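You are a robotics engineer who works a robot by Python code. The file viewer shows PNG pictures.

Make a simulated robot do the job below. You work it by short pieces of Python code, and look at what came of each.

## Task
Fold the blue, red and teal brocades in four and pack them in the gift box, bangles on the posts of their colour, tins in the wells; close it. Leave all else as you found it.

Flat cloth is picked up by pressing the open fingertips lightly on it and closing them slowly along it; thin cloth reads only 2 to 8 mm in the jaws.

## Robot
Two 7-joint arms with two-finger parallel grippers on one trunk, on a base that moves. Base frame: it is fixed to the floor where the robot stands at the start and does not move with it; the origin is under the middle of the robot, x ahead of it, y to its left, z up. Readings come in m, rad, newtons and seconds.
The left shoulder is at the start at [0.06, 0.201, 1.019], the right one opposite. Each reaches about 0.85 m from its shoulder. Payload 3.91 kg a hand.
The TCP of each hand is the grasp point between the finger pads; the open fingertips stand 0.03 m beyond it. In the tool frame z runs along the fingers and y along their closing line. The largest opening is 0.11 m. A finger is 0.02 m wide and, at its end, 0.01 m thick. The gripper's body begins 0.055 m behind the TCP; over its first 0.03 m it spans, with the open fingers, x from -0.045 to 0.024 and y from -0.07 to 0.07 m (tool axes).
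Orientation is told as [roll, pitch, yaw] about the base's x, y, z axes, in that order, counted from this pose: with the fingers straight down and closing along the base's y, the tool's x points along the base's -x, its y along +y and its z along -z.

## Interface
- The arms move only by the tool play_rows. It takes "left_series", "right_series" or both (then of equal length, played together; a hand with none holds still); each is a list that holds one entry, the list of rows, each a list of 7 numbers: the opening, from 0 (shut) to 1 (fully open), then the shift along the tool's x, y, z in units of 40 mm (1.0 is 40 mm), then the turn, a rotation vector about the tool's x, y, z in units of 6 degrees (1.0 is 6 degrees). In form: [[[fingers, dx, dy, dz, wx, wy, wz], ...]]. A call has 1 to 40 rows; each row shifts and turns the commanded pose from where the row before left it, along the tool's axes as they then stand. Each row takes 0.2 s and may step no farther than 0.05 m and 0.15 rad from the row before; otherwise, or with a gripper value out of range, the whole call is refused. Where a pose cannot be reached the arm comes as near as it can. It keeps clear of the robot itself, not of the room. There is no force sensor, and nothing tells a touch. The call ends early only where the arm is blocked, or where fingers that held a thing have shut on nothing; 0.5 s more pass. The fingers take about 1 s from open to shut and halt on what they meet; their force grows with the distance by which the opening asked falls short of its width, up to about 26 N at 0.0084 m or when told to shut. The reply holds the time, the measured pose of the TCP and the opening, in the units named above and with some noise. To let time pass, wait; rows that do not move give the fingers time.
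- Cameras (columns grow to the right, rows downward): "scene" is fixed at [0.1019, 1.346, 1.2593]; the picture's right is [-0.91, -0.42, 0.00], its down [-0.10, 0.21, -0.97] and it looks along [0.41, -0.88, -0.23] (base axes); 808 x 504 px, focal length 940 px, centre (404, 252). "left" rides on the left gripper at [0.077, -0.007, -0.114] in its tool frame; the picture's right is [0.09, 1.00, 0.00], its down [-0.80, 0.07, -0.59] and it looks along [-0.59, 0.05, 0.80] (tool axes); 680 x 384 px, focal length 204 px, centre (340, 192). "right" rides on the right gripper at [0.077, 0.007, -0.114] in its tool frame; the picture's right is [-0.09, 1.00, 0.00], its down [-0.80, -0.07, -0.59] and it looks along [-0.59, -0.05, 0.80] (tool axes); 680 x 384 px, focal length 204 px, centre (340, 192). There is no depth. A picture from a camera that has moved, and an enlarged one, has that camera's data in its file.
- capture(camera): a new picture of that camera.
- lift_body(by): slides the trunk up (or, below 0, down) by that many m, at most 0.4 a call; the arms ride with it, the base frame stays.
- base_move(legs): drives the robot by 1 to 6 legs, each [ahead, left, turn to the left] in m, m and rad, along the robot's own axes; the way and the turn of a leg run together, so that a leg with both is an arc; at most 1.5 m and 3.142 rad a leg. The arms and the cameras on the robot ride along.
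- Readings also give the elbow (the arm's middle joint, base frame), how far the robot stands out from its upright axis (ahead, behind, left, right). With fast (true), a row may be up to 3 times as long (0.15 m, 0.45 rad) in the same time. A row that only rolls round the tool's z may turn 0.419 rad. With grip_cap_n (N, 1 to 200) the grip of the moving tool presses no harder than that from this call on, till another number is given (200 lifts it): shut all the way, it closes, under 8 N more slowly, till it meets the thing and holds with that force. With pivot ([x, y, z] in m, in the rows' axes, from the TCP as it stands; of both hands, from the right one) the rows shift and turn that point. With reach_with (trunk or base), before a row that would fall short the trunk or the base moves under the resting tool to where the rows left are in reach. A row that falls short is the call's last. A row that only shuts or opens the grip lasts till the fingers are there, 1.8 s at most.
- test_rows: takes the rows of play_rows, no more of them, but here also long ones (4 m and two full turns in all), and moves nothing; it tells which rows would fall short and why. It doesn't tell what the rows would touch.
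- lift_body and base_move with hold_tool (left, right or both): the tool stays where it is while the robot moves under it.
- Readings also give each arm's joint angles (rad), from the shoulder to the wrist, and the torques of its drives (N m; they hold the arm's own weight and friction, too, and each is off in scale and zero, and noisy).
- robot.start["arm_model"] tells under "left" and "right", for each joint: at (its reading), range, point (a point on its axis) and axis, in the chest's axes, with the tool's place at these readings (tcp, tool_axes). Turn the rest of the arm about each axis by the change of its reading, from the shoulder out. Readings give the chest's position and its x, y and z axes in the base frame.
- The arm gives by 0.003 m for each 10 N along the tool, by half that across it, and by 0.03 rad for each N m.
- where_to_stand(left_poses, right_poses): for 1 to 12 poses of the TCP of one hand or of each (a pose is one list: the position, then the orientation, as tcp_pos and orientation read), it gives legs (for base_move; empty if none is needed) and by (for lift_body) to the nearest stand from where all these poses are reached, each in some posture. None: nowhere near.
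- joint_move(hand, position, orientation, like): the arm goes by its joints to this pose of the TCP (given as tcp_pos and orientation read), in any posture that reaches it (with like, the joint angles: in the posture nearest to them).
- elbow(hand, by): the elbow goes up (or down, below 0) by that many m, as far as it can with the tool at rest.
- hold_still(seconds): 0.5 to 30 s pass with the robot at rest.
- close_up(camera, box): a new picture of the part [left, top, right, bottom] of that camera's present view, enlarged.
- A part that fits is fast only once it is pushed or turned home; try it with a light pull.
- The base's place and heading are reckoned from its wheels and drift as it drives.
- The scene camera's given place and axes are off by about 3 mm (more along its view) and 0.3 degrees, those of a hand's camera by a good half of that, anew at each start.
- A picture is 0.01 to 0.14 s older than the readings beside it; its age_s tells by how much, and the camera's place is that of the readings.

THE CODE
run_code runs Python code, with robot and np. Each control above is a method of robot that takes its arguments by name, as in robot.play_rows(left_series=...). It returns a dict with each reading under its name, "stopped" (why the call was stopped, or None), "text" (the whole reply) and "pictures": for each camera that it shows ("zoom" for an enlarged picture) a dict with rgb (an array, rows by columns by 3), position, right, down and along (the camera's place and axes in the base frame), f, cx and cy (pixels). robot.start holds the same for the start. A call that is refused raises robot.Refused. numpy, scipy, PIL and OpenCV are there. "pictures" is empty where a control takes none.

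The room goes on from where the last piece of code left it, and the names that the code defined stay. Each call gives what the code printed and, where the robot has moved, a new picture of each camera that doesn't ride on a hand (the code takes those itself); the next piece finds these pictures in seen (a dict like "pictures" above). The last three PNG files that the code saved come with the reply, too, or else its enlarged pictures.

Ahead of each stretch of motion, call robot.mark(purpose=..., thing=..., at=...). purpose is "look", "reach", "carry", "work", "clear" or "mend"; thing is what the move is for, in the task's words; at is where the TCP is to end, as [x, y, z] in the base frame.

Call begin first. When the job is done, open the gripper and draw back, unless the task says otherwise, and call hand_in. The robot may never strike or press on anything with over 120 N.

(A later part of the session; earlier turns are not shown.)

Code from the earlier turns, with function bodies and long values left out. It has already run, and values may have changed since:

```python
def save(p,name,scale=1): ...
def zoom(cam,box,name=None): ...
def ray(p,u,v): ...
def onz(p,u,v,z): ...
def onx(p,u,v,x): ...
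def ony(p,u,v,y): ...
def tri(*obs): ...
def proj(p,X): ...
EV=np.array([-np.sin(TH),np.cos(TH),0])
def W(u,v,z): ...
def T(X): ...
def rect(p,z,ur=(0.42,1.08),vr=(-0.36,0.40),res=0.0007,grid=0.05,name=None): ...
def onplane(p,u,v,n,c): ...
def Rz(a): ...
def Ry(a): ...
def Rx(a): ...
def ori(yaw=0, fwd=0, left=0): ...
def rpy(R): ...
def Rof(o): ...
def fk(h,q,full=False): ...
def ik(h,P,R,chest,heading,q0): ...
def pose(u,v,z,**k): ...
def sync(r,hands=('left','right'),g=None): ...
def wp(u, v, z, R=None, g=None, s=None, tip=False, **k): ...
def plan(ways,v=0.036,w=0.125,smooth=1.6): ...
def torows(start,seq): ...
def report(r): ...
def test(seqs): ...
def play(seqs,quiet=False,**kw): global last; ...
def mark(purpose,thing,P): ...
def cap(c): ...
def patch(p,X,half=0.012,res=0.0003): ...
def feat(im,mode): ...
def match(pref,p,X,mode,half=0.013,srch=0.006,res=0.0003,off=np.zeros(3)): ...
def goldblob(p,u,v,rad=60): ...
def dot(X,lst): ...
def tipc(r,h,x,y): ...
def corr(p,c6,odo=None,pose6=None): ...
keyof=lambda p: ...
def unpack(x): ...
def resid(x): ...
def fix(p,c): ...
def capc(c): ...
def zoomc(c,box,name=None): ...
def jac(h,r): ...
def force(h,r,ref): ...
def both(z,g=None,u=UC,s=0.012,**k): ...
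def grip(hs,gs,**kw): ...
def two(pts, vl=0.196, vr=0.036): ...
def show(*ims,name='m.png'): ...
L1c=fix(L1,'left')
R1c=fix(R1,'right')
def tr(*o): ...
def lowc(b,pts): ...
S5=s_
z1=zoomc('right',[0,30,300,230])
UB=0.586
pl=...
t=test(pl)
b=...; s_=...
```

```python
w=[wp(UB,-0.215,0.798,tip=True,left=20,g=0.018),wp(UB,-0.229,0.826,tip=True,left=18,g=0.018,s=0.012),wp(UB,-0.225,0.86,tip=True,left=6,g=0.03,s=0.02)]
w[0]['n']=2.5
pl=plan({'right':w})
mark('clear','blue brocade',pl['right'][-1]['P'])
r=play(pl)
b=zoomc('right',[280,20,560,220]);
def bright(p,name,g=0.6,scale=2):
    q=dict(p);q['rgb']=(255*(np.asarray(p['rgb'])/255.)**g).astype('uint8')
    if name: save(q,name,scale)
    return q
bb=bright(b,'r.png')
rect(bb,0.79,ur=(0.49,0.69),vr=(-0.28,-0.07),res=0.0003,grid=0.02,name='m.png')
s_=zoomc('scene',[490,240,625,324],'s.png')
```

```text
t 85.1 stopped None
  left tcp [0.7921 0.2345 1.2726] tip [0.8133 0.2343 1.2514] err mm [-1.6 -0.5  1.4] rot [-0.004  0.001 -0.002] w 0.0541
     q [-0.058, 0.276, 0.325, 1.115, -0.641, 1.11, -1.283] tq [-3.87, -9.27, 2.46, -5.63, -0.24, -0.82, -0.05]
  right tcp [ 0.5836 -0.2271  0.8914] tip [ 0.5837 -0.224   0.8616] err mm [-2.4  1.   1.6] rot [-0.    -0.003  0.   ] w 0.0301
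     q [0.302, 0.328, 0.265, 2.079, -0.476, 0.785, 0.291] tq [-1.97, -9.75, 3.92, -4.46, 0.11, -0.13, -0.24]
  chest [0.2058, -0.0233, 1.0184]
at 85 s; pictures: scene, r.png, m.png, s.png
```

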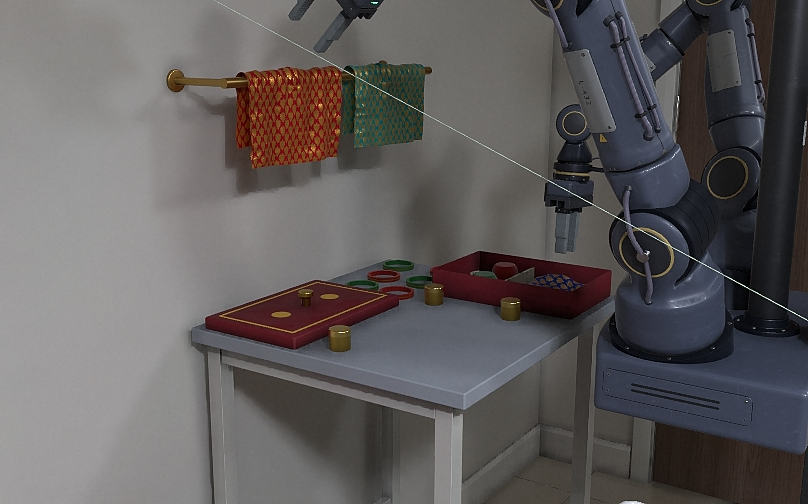

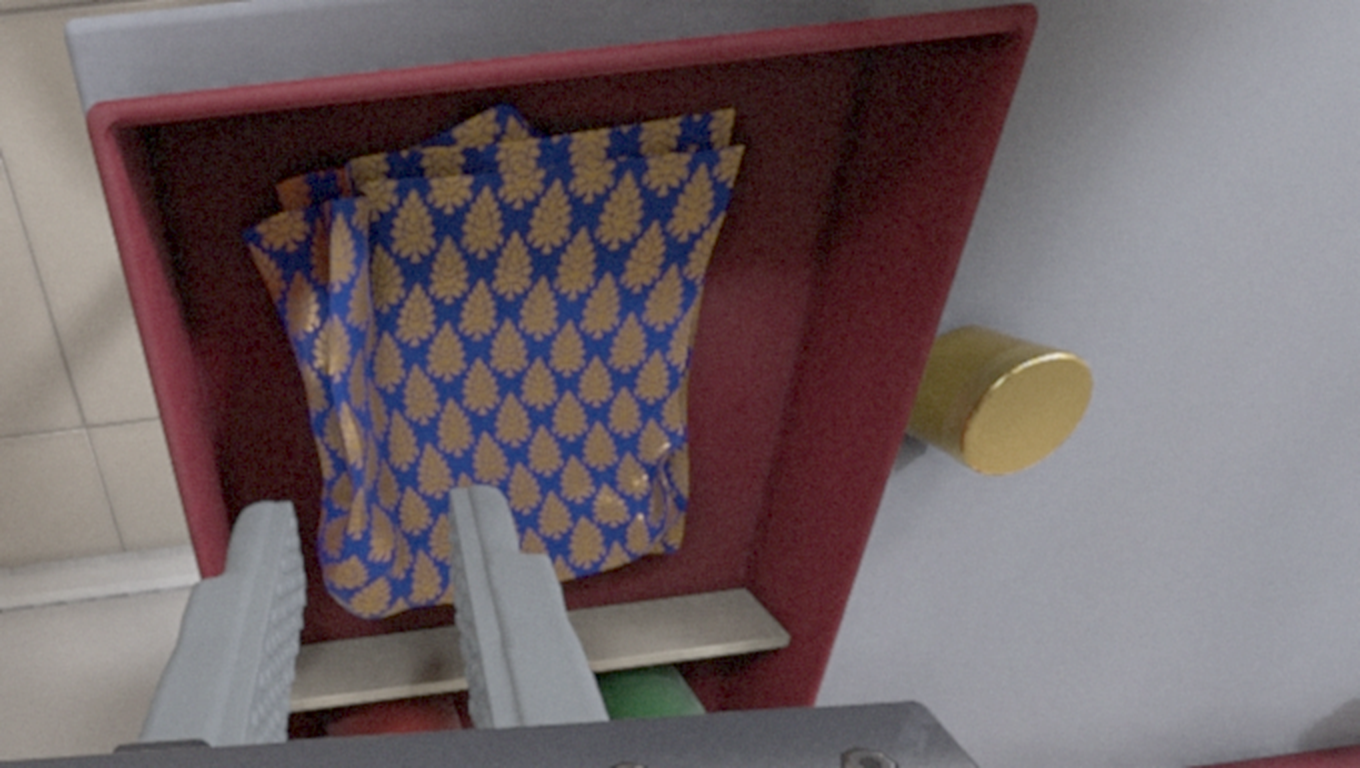

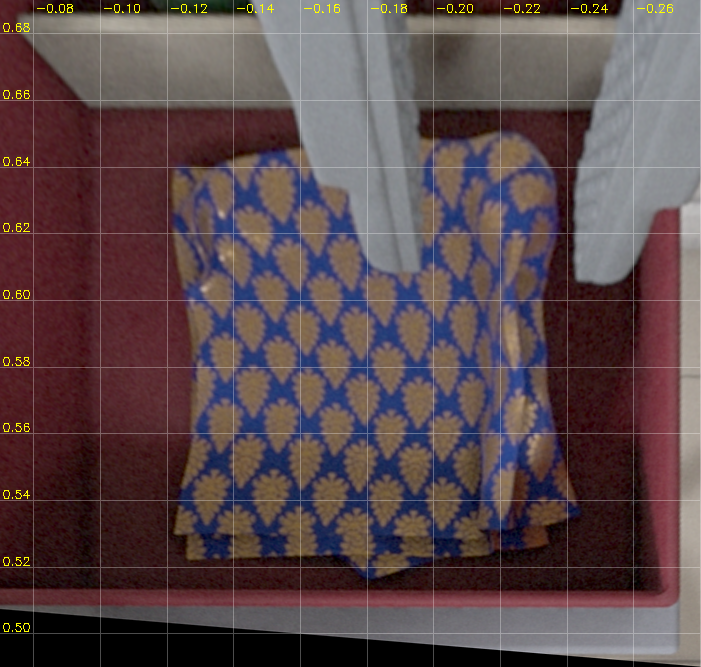

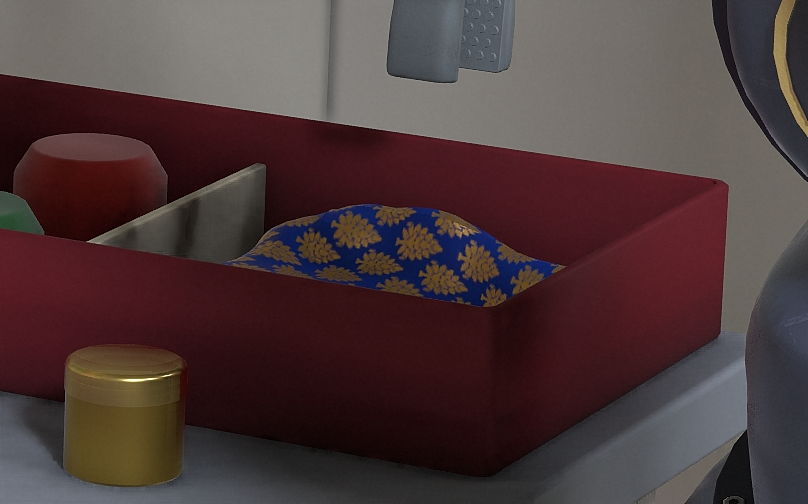

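```python
b1=zoomc('right',[340,35,440,95]);bright(b1,'r.png',0.5)
b2=zoomc('right',[385,75,465,165]);bright(b2,'r2.png',0.55)
bright(S5,'s.png',0.7,1.5);None
```

```text
at 85 s; pictures: r.png, r2.png, s.png
```

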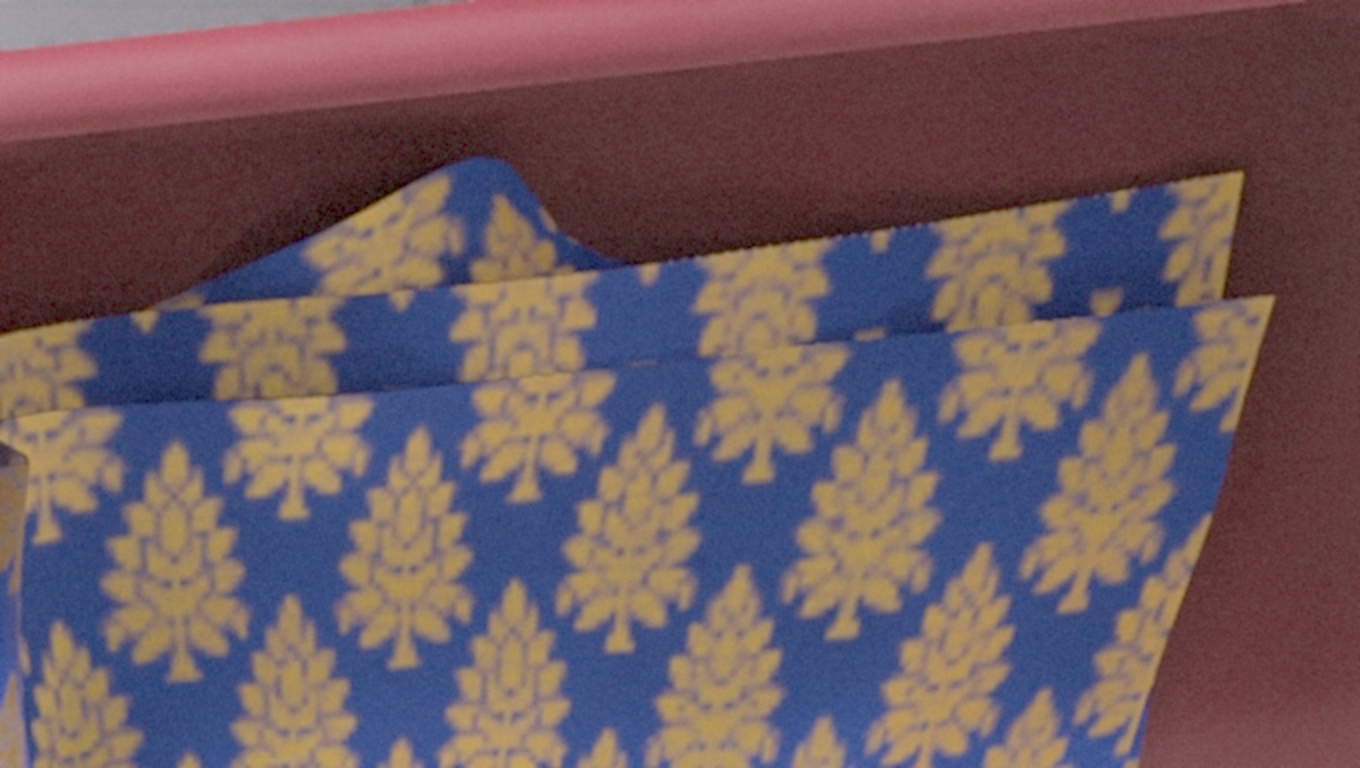

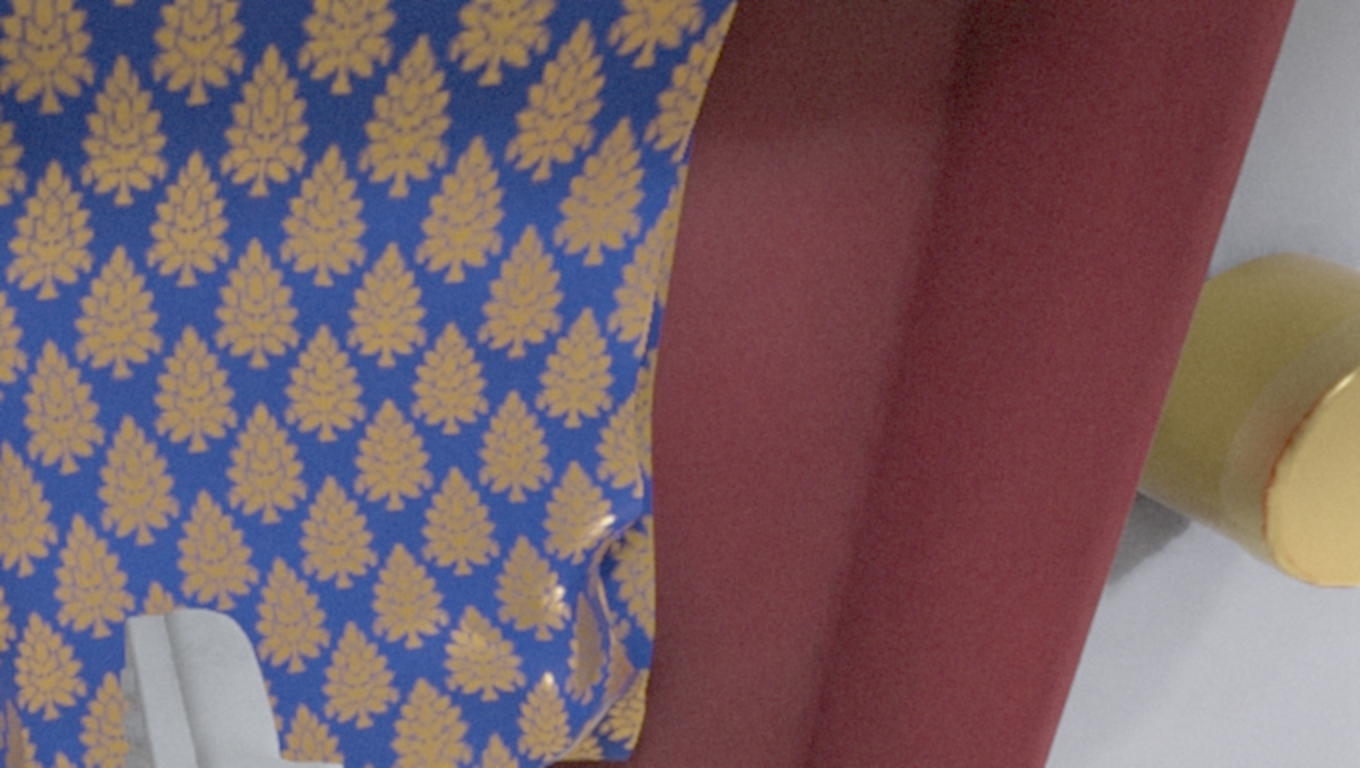

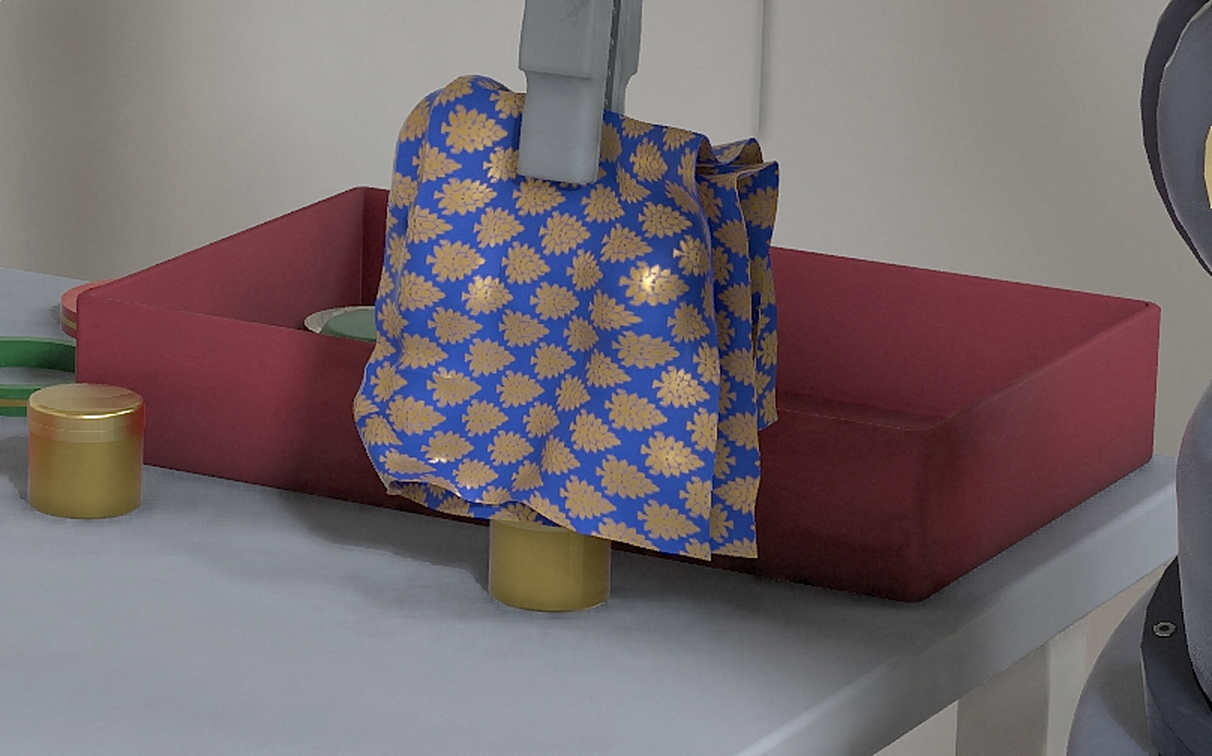

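```python
for q in [(360,205),(400,206),(440,211),(300,218),(520,255)]: print(q,T(onplane(s_,*q,EV,-0.222)))
b1=zoomc('right',[315,50,385,150]);bright(b1,'r.png',0.5)
print(T(b1['position']))
s2=zoomc('scene',[525,265,590,300],'s.png')
```

```text
(360, 205) [ 0.6124 -0.222   0.8148]
(400, 206) [ 0.5989 -0.222   0.8164]
(440, 211) [ 0.5855 -0.222   0.8168]
(300, 218) [ 0.6327 -0.222   0.8076]
(520, 255) [ 0.5585 -0.222   0.8068]
[ 0.5085 -0.2324  1.0038]
at 85 s; pictures: r.png, s.png
```

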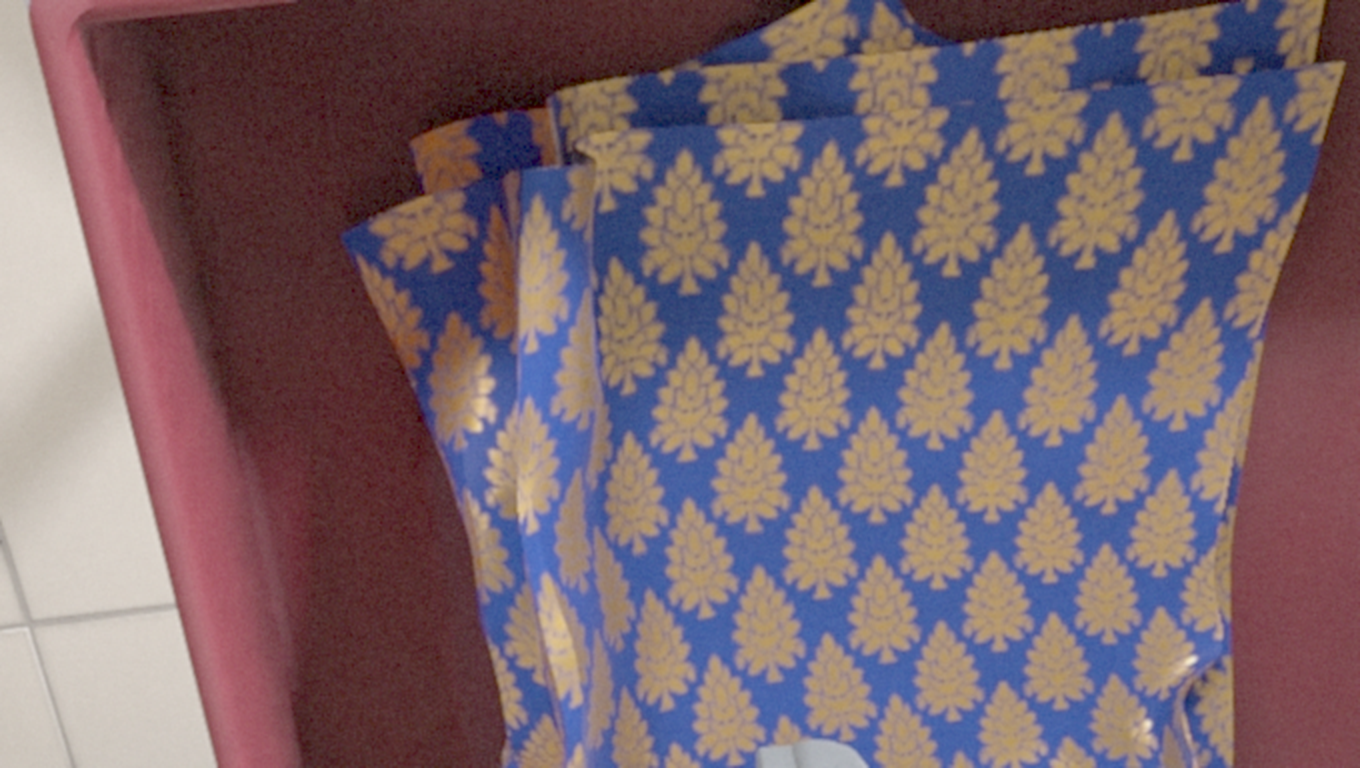

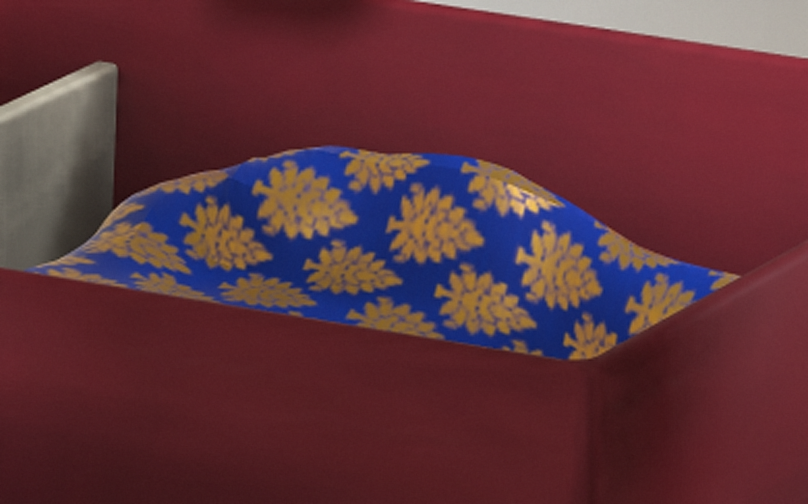

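```python
mark('mend','blue brocade',W(0.589,-0.222,0.831))
r=play(plan({'right':[wp(0.589,-0.2235,0.825,tip=True,g=0.024,s=0.02),wp(0.589,-0.2235,0.799,tip=True,g=0.024,s=0.012)]}),quiet=True)
b=zoomc('right',[280,90,420,220]);bright(b,'r0.png',0.55)
r=grip(['right'],[0.0])
```

```text
t 87.4 stopped None
  left tcp [0.7921 0.2346 1.2726] tip [0.8133 0.2344 1.2514] err mm [-1.7 -0.4  1.4] rot [-0.004  0.001 -0.002] w 0.0541
     q [-0.058, 0.274, 0.325, 1.117, -0.641, 1.11, -1.283] tq [-3.62, -9.1, 2.87, -5.27, -0.27, -0.84, -0.06]
  right tcp [ 0.5875 -0.2223  0.8305] tip [ 0.5875 -0.2224  0.8005] err mm [-1.5  1.2  1.5] rot [-0.002  0.     0.   ] w 0.0025
     q [0.168, 0.51, 0.129, 2.107, -0.735, 0.642, 0.564] tq [-3.02, -11.13, 2.95, -3.34, -0.06, 0.0, -0.17]
  chest [0.206, -0.0233, 1.0184]
at 87 s; pictures: scene, r0.png
```

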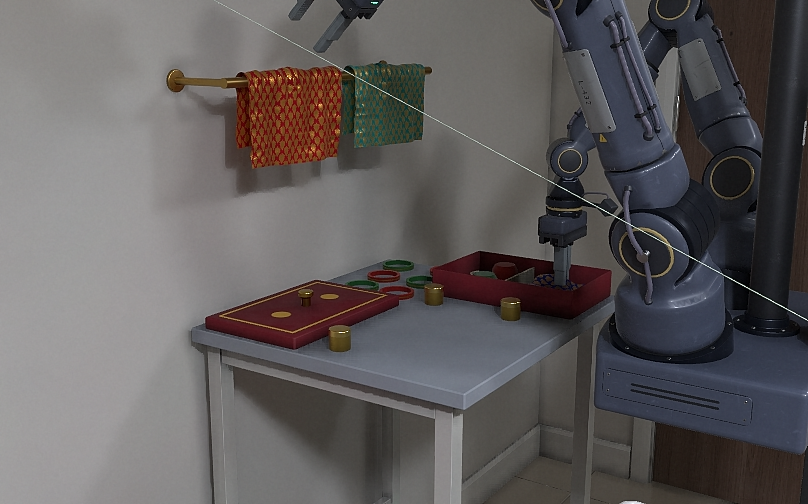

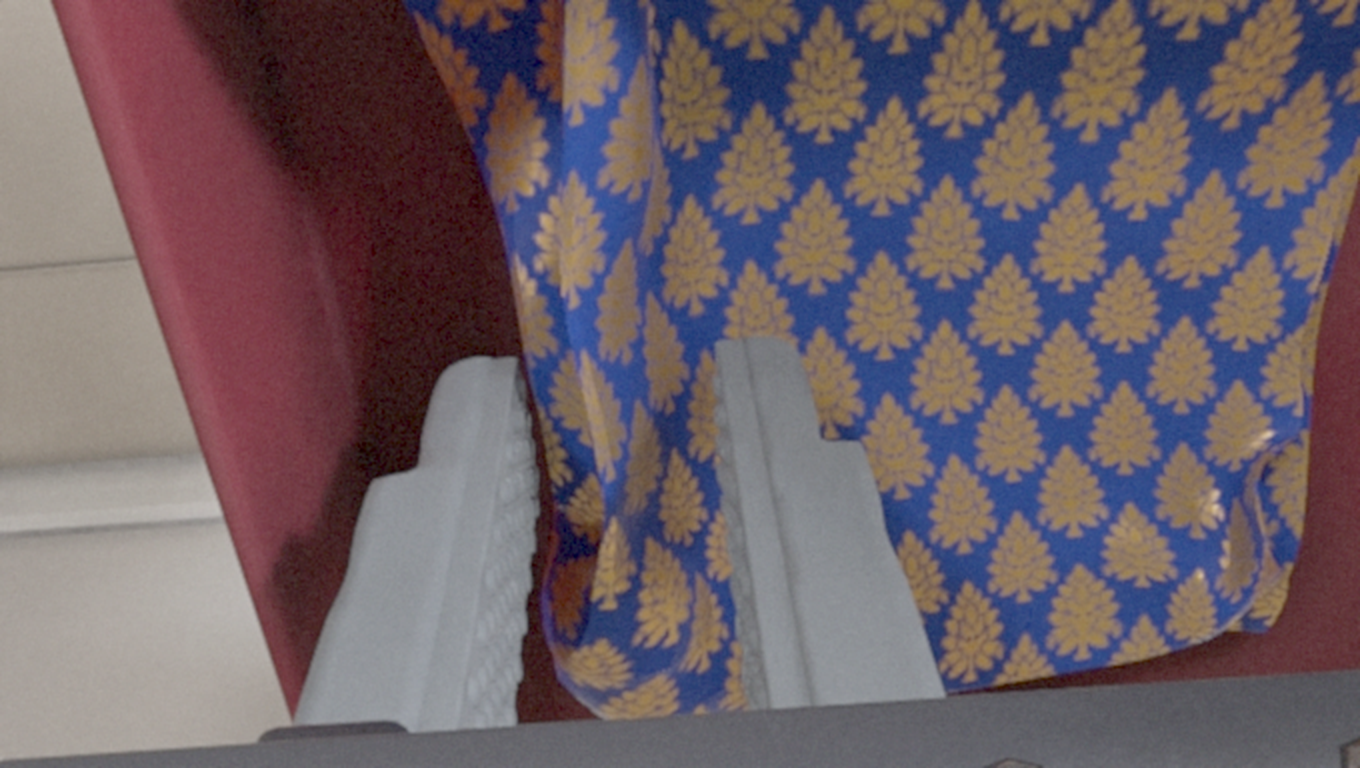

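```python
pl=plan({'right':[wp(0.589,-0.212,0.86,tip=True,s=0.018),wp(0.588,-0.215,0.925,tip=True,s=0.02),wp(0.588,-0.255,0.945,tip=True,left=-5,s=0.02)]})
mark('mend','blue brocade',pl['right'][-1]['P'])
r=play(pl)
b=zoomc('right',[250,30,450,200]);bright(b,'r.png',0.6)
s_=zoomc('scene',[500,170,660,300],'s.png')
```

```text
t 90.0 stopped None
  left tcp [0.7922 0.2346 1.2725] tip [0.8134 0.2345 1.2513] err mm [-1.6 -0.4  1.3] rot [-0.004  0.001 -0.002] w 0.0541
     q [-0.058, 0.276, 0.325, 1.115, -0.641, 1.11, -1.283] tq [-3.79, -9.24, 2.69, -5.41, -0.22, -0.84, -0.04]
  right tcp [ 0.5862 -0.2515  0.976 ] tip [ 0.5861 -0.2542  0.9461] err mm [-1.8  0.9  1.1] rot [-0.001  0.005  0.   ] w 0.0025
     q [0.143, 0.175, 0.227, 1.965, -0.536, 1.11, 0.347] tq [-1.95, -8.12, 3.32, -5.25, -0.2, -0.06, -0.19]
  chest [0.2058, -0.0232, 1.0184]
at 91 s; pictures: scene, r.png, s.png
```

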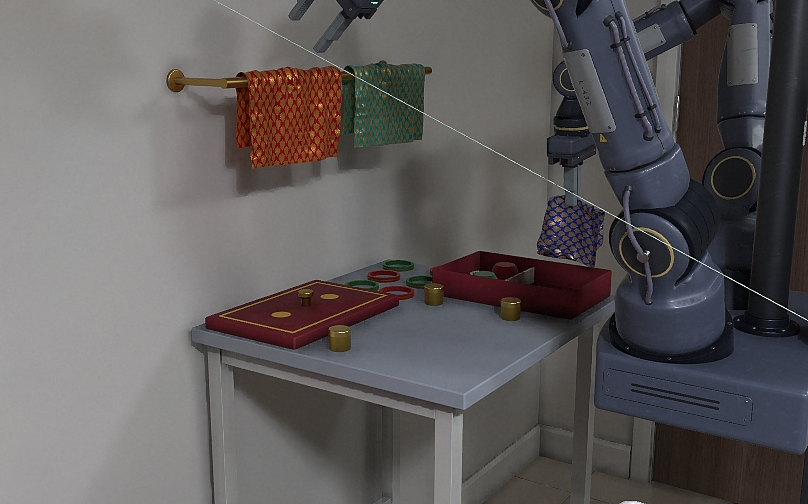

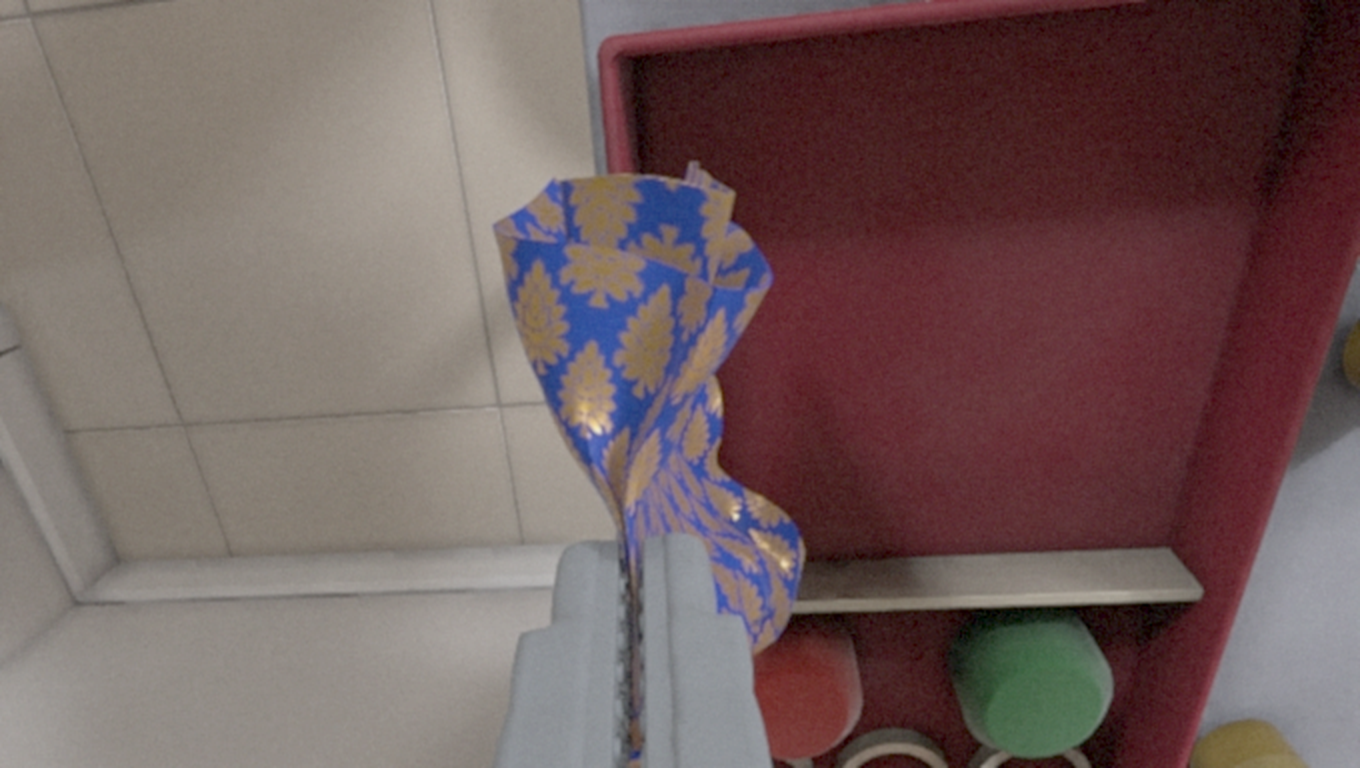

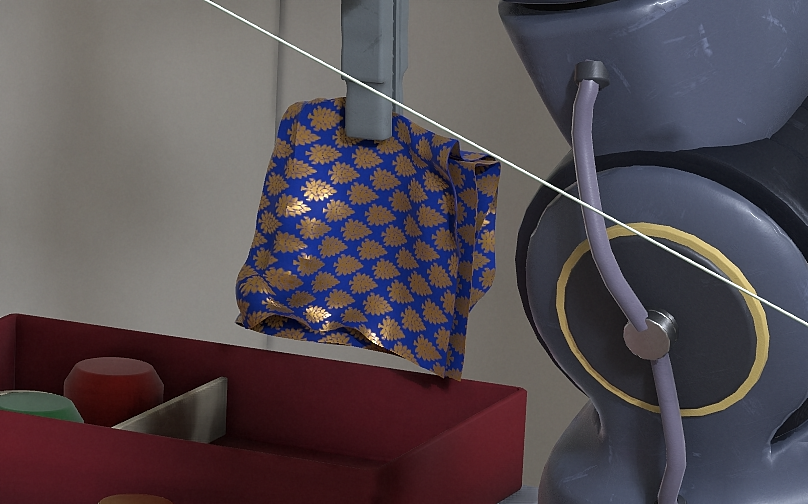

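```python
for n,q in dict(botnear=(460,380),botnear2=(447,377),botfar=(235,322),topfar=(295,103),topnear=(455,140),topnear2=(501,160),curl=(495,280),curl2=(468,310)).items(): print(n,T(onplane(s_,*q,EV,-0.245)),T(onplane(s_,*q,EV,-0.27)))
print(tr((s_,460,380),(b,692/2,161/2)),tr((s_,501,160),(b,495/2,225/2)))
s2=zoomc('scene',[560,195,630,270],'s.png')
```

```text
botnear [ 0.535  -0.245   0.8327] [ 0.5449 -0.27    0.826 ]
botnear2 [ 0.5416 -0.245   0.8333] [ 0.5516 -0.27    0.8266]
botfar [ 0.6528 -0.245   0.8454] [ 0.6646 -0.27    0.8389]
topfar [ 0.6254 -0.245   0.9571] [ 0.6367 -0.27    0.9523]
topnear [ 0.5434 -0.245   0.9476] [ 0.5534 -0.27    0.9427]
topnear2 [ 0.5203 -0.245   0.9405] [ 0.53   -0.27    0.9355]
curl [ 0.5202 -0.245   0.8832] [ 0.5299 -0.27    0.8773]
curl2 [ 0.5328 -0.245   0.8671] [ 0.5426 -0.27    0.861 ]
(array([ 0.5342, -0.2456,  0.8326]), [0.001, 0.001]) (array([ 0.5304, -0.2711,  0.9353]), [0.0, 0.0])
at 91 s; pictures: s.png
```

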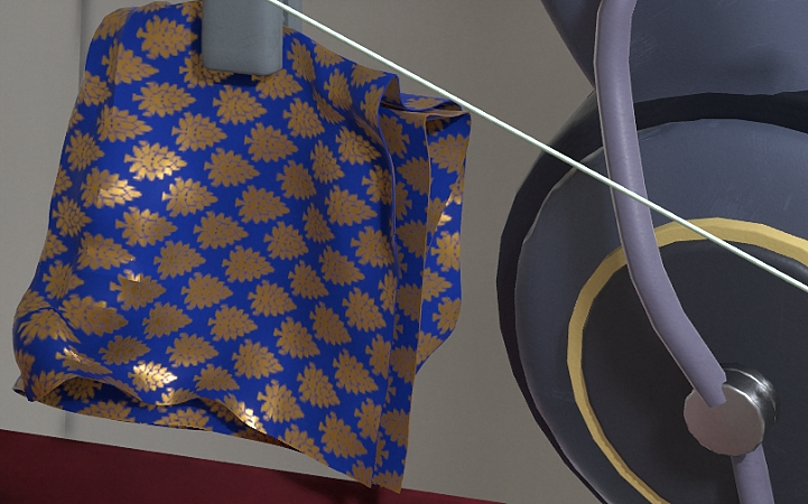

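```python
UB=0.584
pl=plan({'right':[wp(UB,-0.305,0.942,tip=True,left=-8,s=0.02),wp(UB,-0.308,0.895,tip=True,left=-14,s=0.018),wp(UB,-0.27,0.872,tip=True,left=-20,s=0.016),wp(UB,-0.225,0.84,tip=True,left=-24,yaw=-2,s=0.016),wp(UB,-0.185,0.81,tip=True,left=-24,yaw=-4,s=0.015),wp(UB,-0.155,0.799,tip=True,left=-21,yaw=-4,s=0.013),wp(UB,-0.134,0.797,tip=True,left=-18,yaw=-4,s=0.011)]})
t=test(pl)
if 'every row' in t['text']:
    mark('mend','blue brocade',pl['right'][-1]['P'])
    r=play(pl)
    b=zoomc('right',[150,20,450,230]);bright(b,'r.png',0.6)
    s_=zoomc('scene',[470,230,630,330],'s.png')
```

```text
test: 21 rows; every row is in reach
t 95.6 stopped None
  left tcp [0.7921 0.235  1.2725] tip [0.8133 0.2348 1.2513] err mm [-1.7 -0.   1.3] rot [-0.004  0.001 -0.002] w 0.0541
     q [-0.058, 0.274, 0.325, 1.119, -0.641, 1.11, -1.281] tq [-3.89, -8.96, 2.63, -5.52, -0.24, -0.75, -0.05]
  right tcp [ 0.5822 -0.1231  0.8275] tip [ 0.5822 -0.1324  0.799 ] err mm [-1.8  1.6  2. ] rot [-0.001 -0.002 -0.003] w 0.0028
     q [-0.209, 0.756, 0.216, 2.033, -0.988, 0.965, 1.293] tq [-4.51, -10.61, 4.36, -3.39, 0.14, -0.17, -0.21]
  chest [0.206, -0.023, 1.0187]
at 96 s; pictures: scene, r.png, s.png
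```

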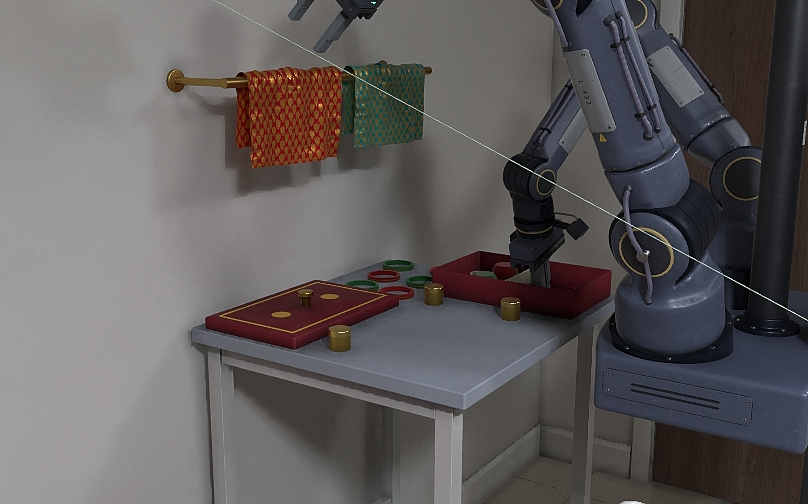

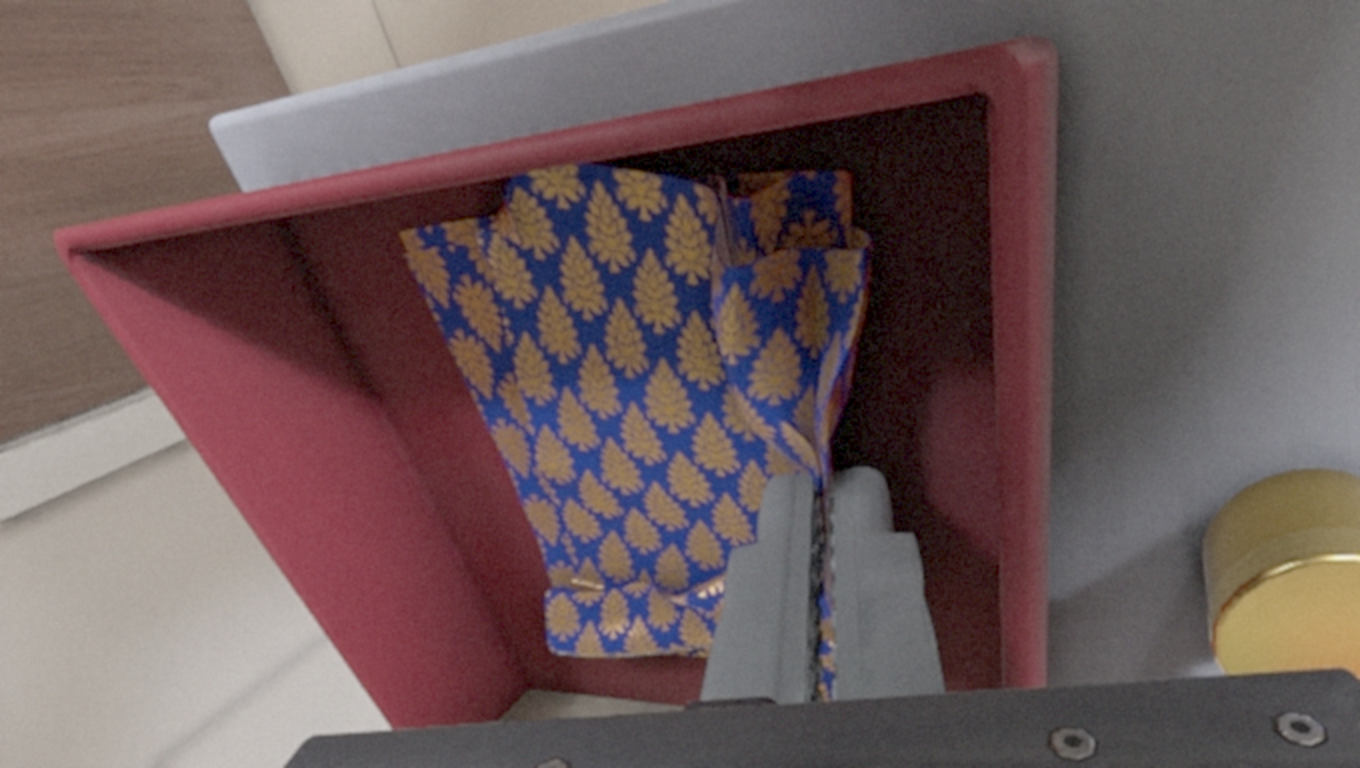

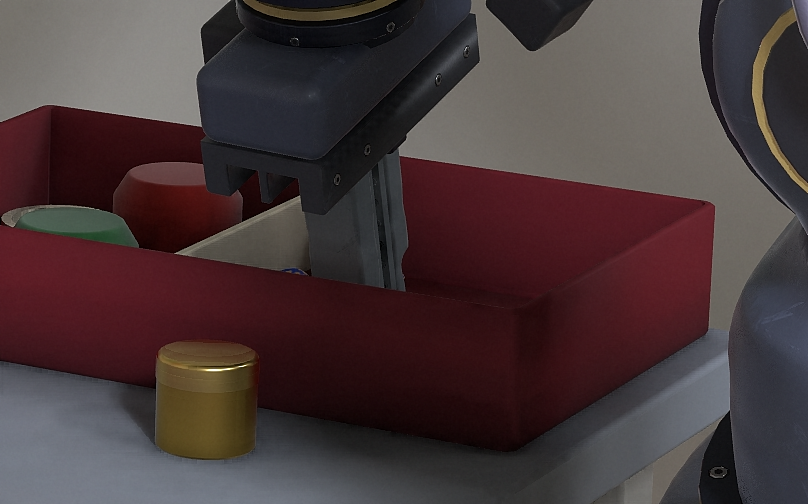

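```python
w=[wp(UB,-0.136,0.798,tip=True,left=-18,yaw=-4,g=0.018),wp(UB,-0.123,0.822,tip=True,left=-16,yaw=-4,g=0.018,s=0.012),wp(UB+0.005,-0.13,0.865,tip=True,left=-4,yaw=0,g=0.04,s=0.02)]
w[0]['n']=2.5
pl=plan({'right':w})
mark('clear','blue brocade',pl['right'][-1]['P'])
r=play(pl)
b=zoomc('right',[170,20,430,210]);bb=bright(b,'r.png',0.6)
rect(bb,0.79,ur=(0.49,0.69),vr=(-0.28,-0.07),res=0.0003,grid=0.02,name='m.png')
s_=zoomc('scene',[490,240,625,324],'s.png')
```

```text
t 99.0 stopped None
  left tcp [0.7922 0.2349 1.2725] tip [0.8134 0.2347 1.2513] err mm [-1.6 -0.1  1.3] rot [-0.004  0.001 -0.002] w 0.0541
     q [-0.058, 0.274, 0.325, 1.117, -0.641, 1.11, -1.283] tq [-3.76, -9.5, 2.44, -5.37, -0.26, -0.8, -0.03]
  right tcp [ 0.5871 -0.127   0.896 ] tip [ 0.5872 -0.1292  0.8661] err mm [-1.9  0.9  1.1] rot [-0.003 -0.003 -0.002] w 0.0397
     q [0.007, 0.499, 0.4, 2.042, -0.745, 0.946, 0.902] tq [-2.67, -11.28, 3.5, -3.9, -0.12, -0.04, -0.22]
  chest [0.206, -0.0231, 1.0184]
at 99 s; pictures: scene, r.png, m.png, s.png
```

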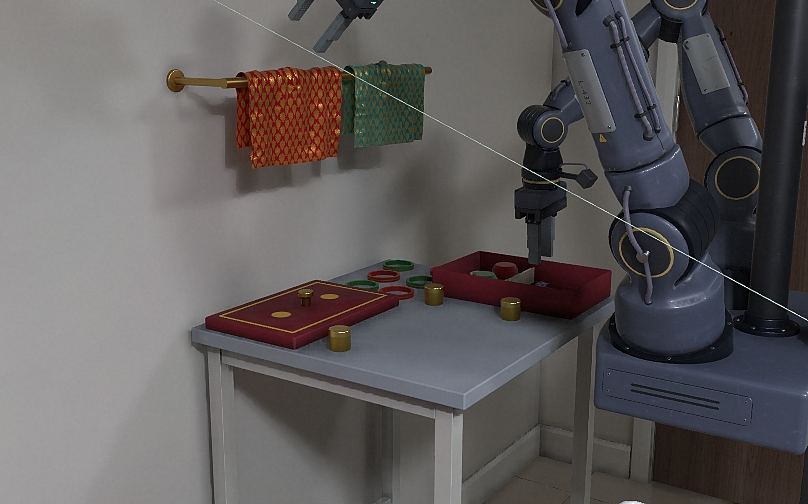

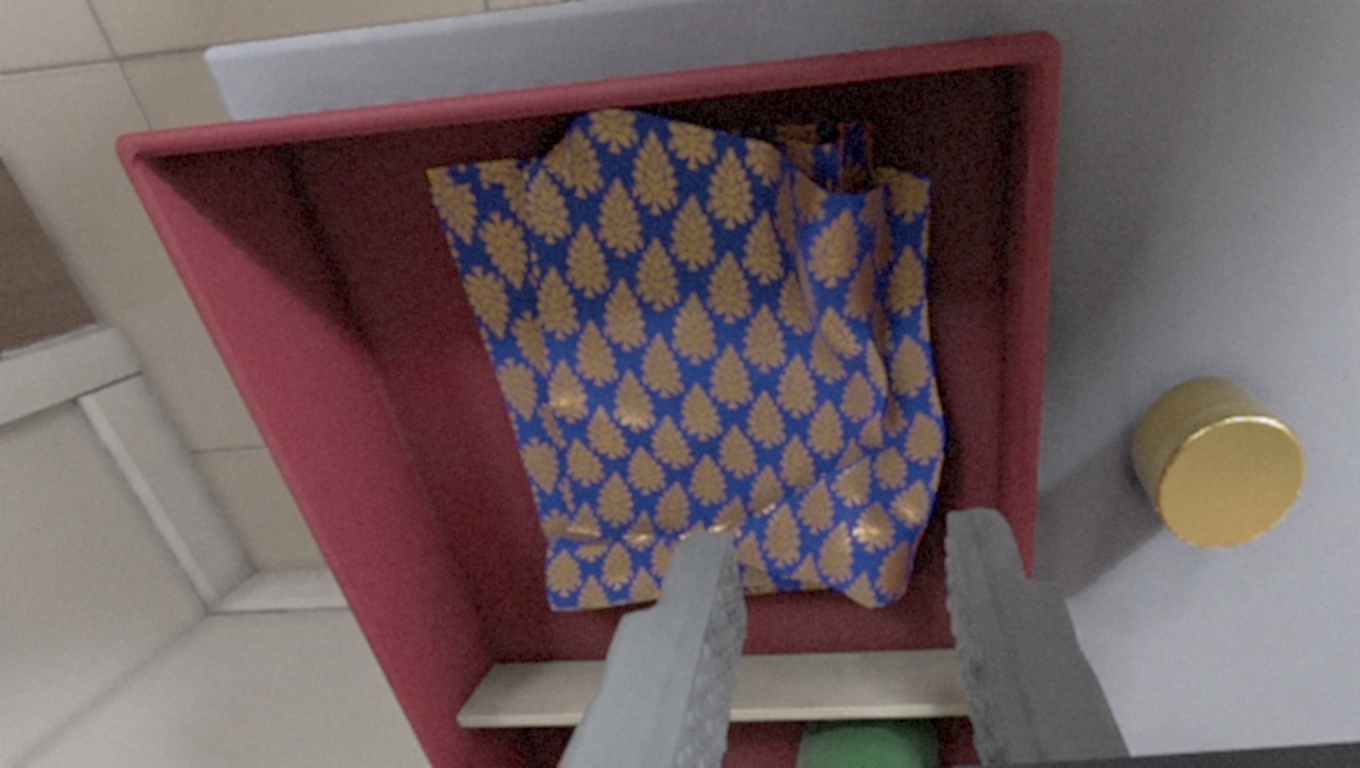

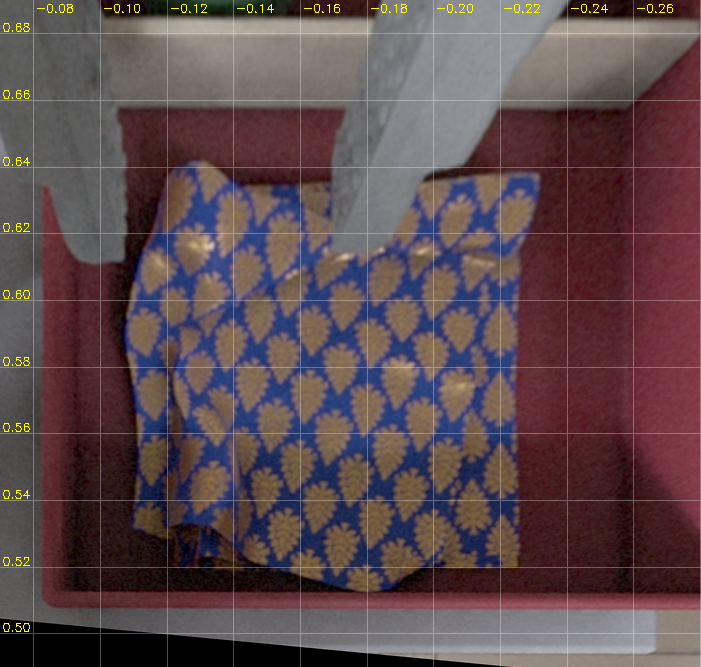

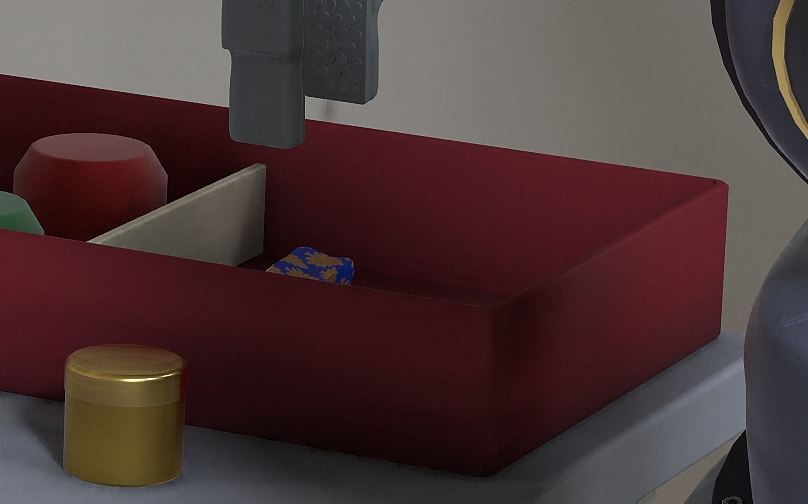

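```python
b1=zoomc('right',[235,35,325,100]);bright(b1,'r.png',0.55)
LZ=zoomc('left',[280,30,440,150]);save(LZ,'l.png',2)
L5=capc('left')
SZ=zoomc('scene',[160,50,295,134],'s.png')
```

```text
at 99 s; pictures: r.png, l.png, s.png
```

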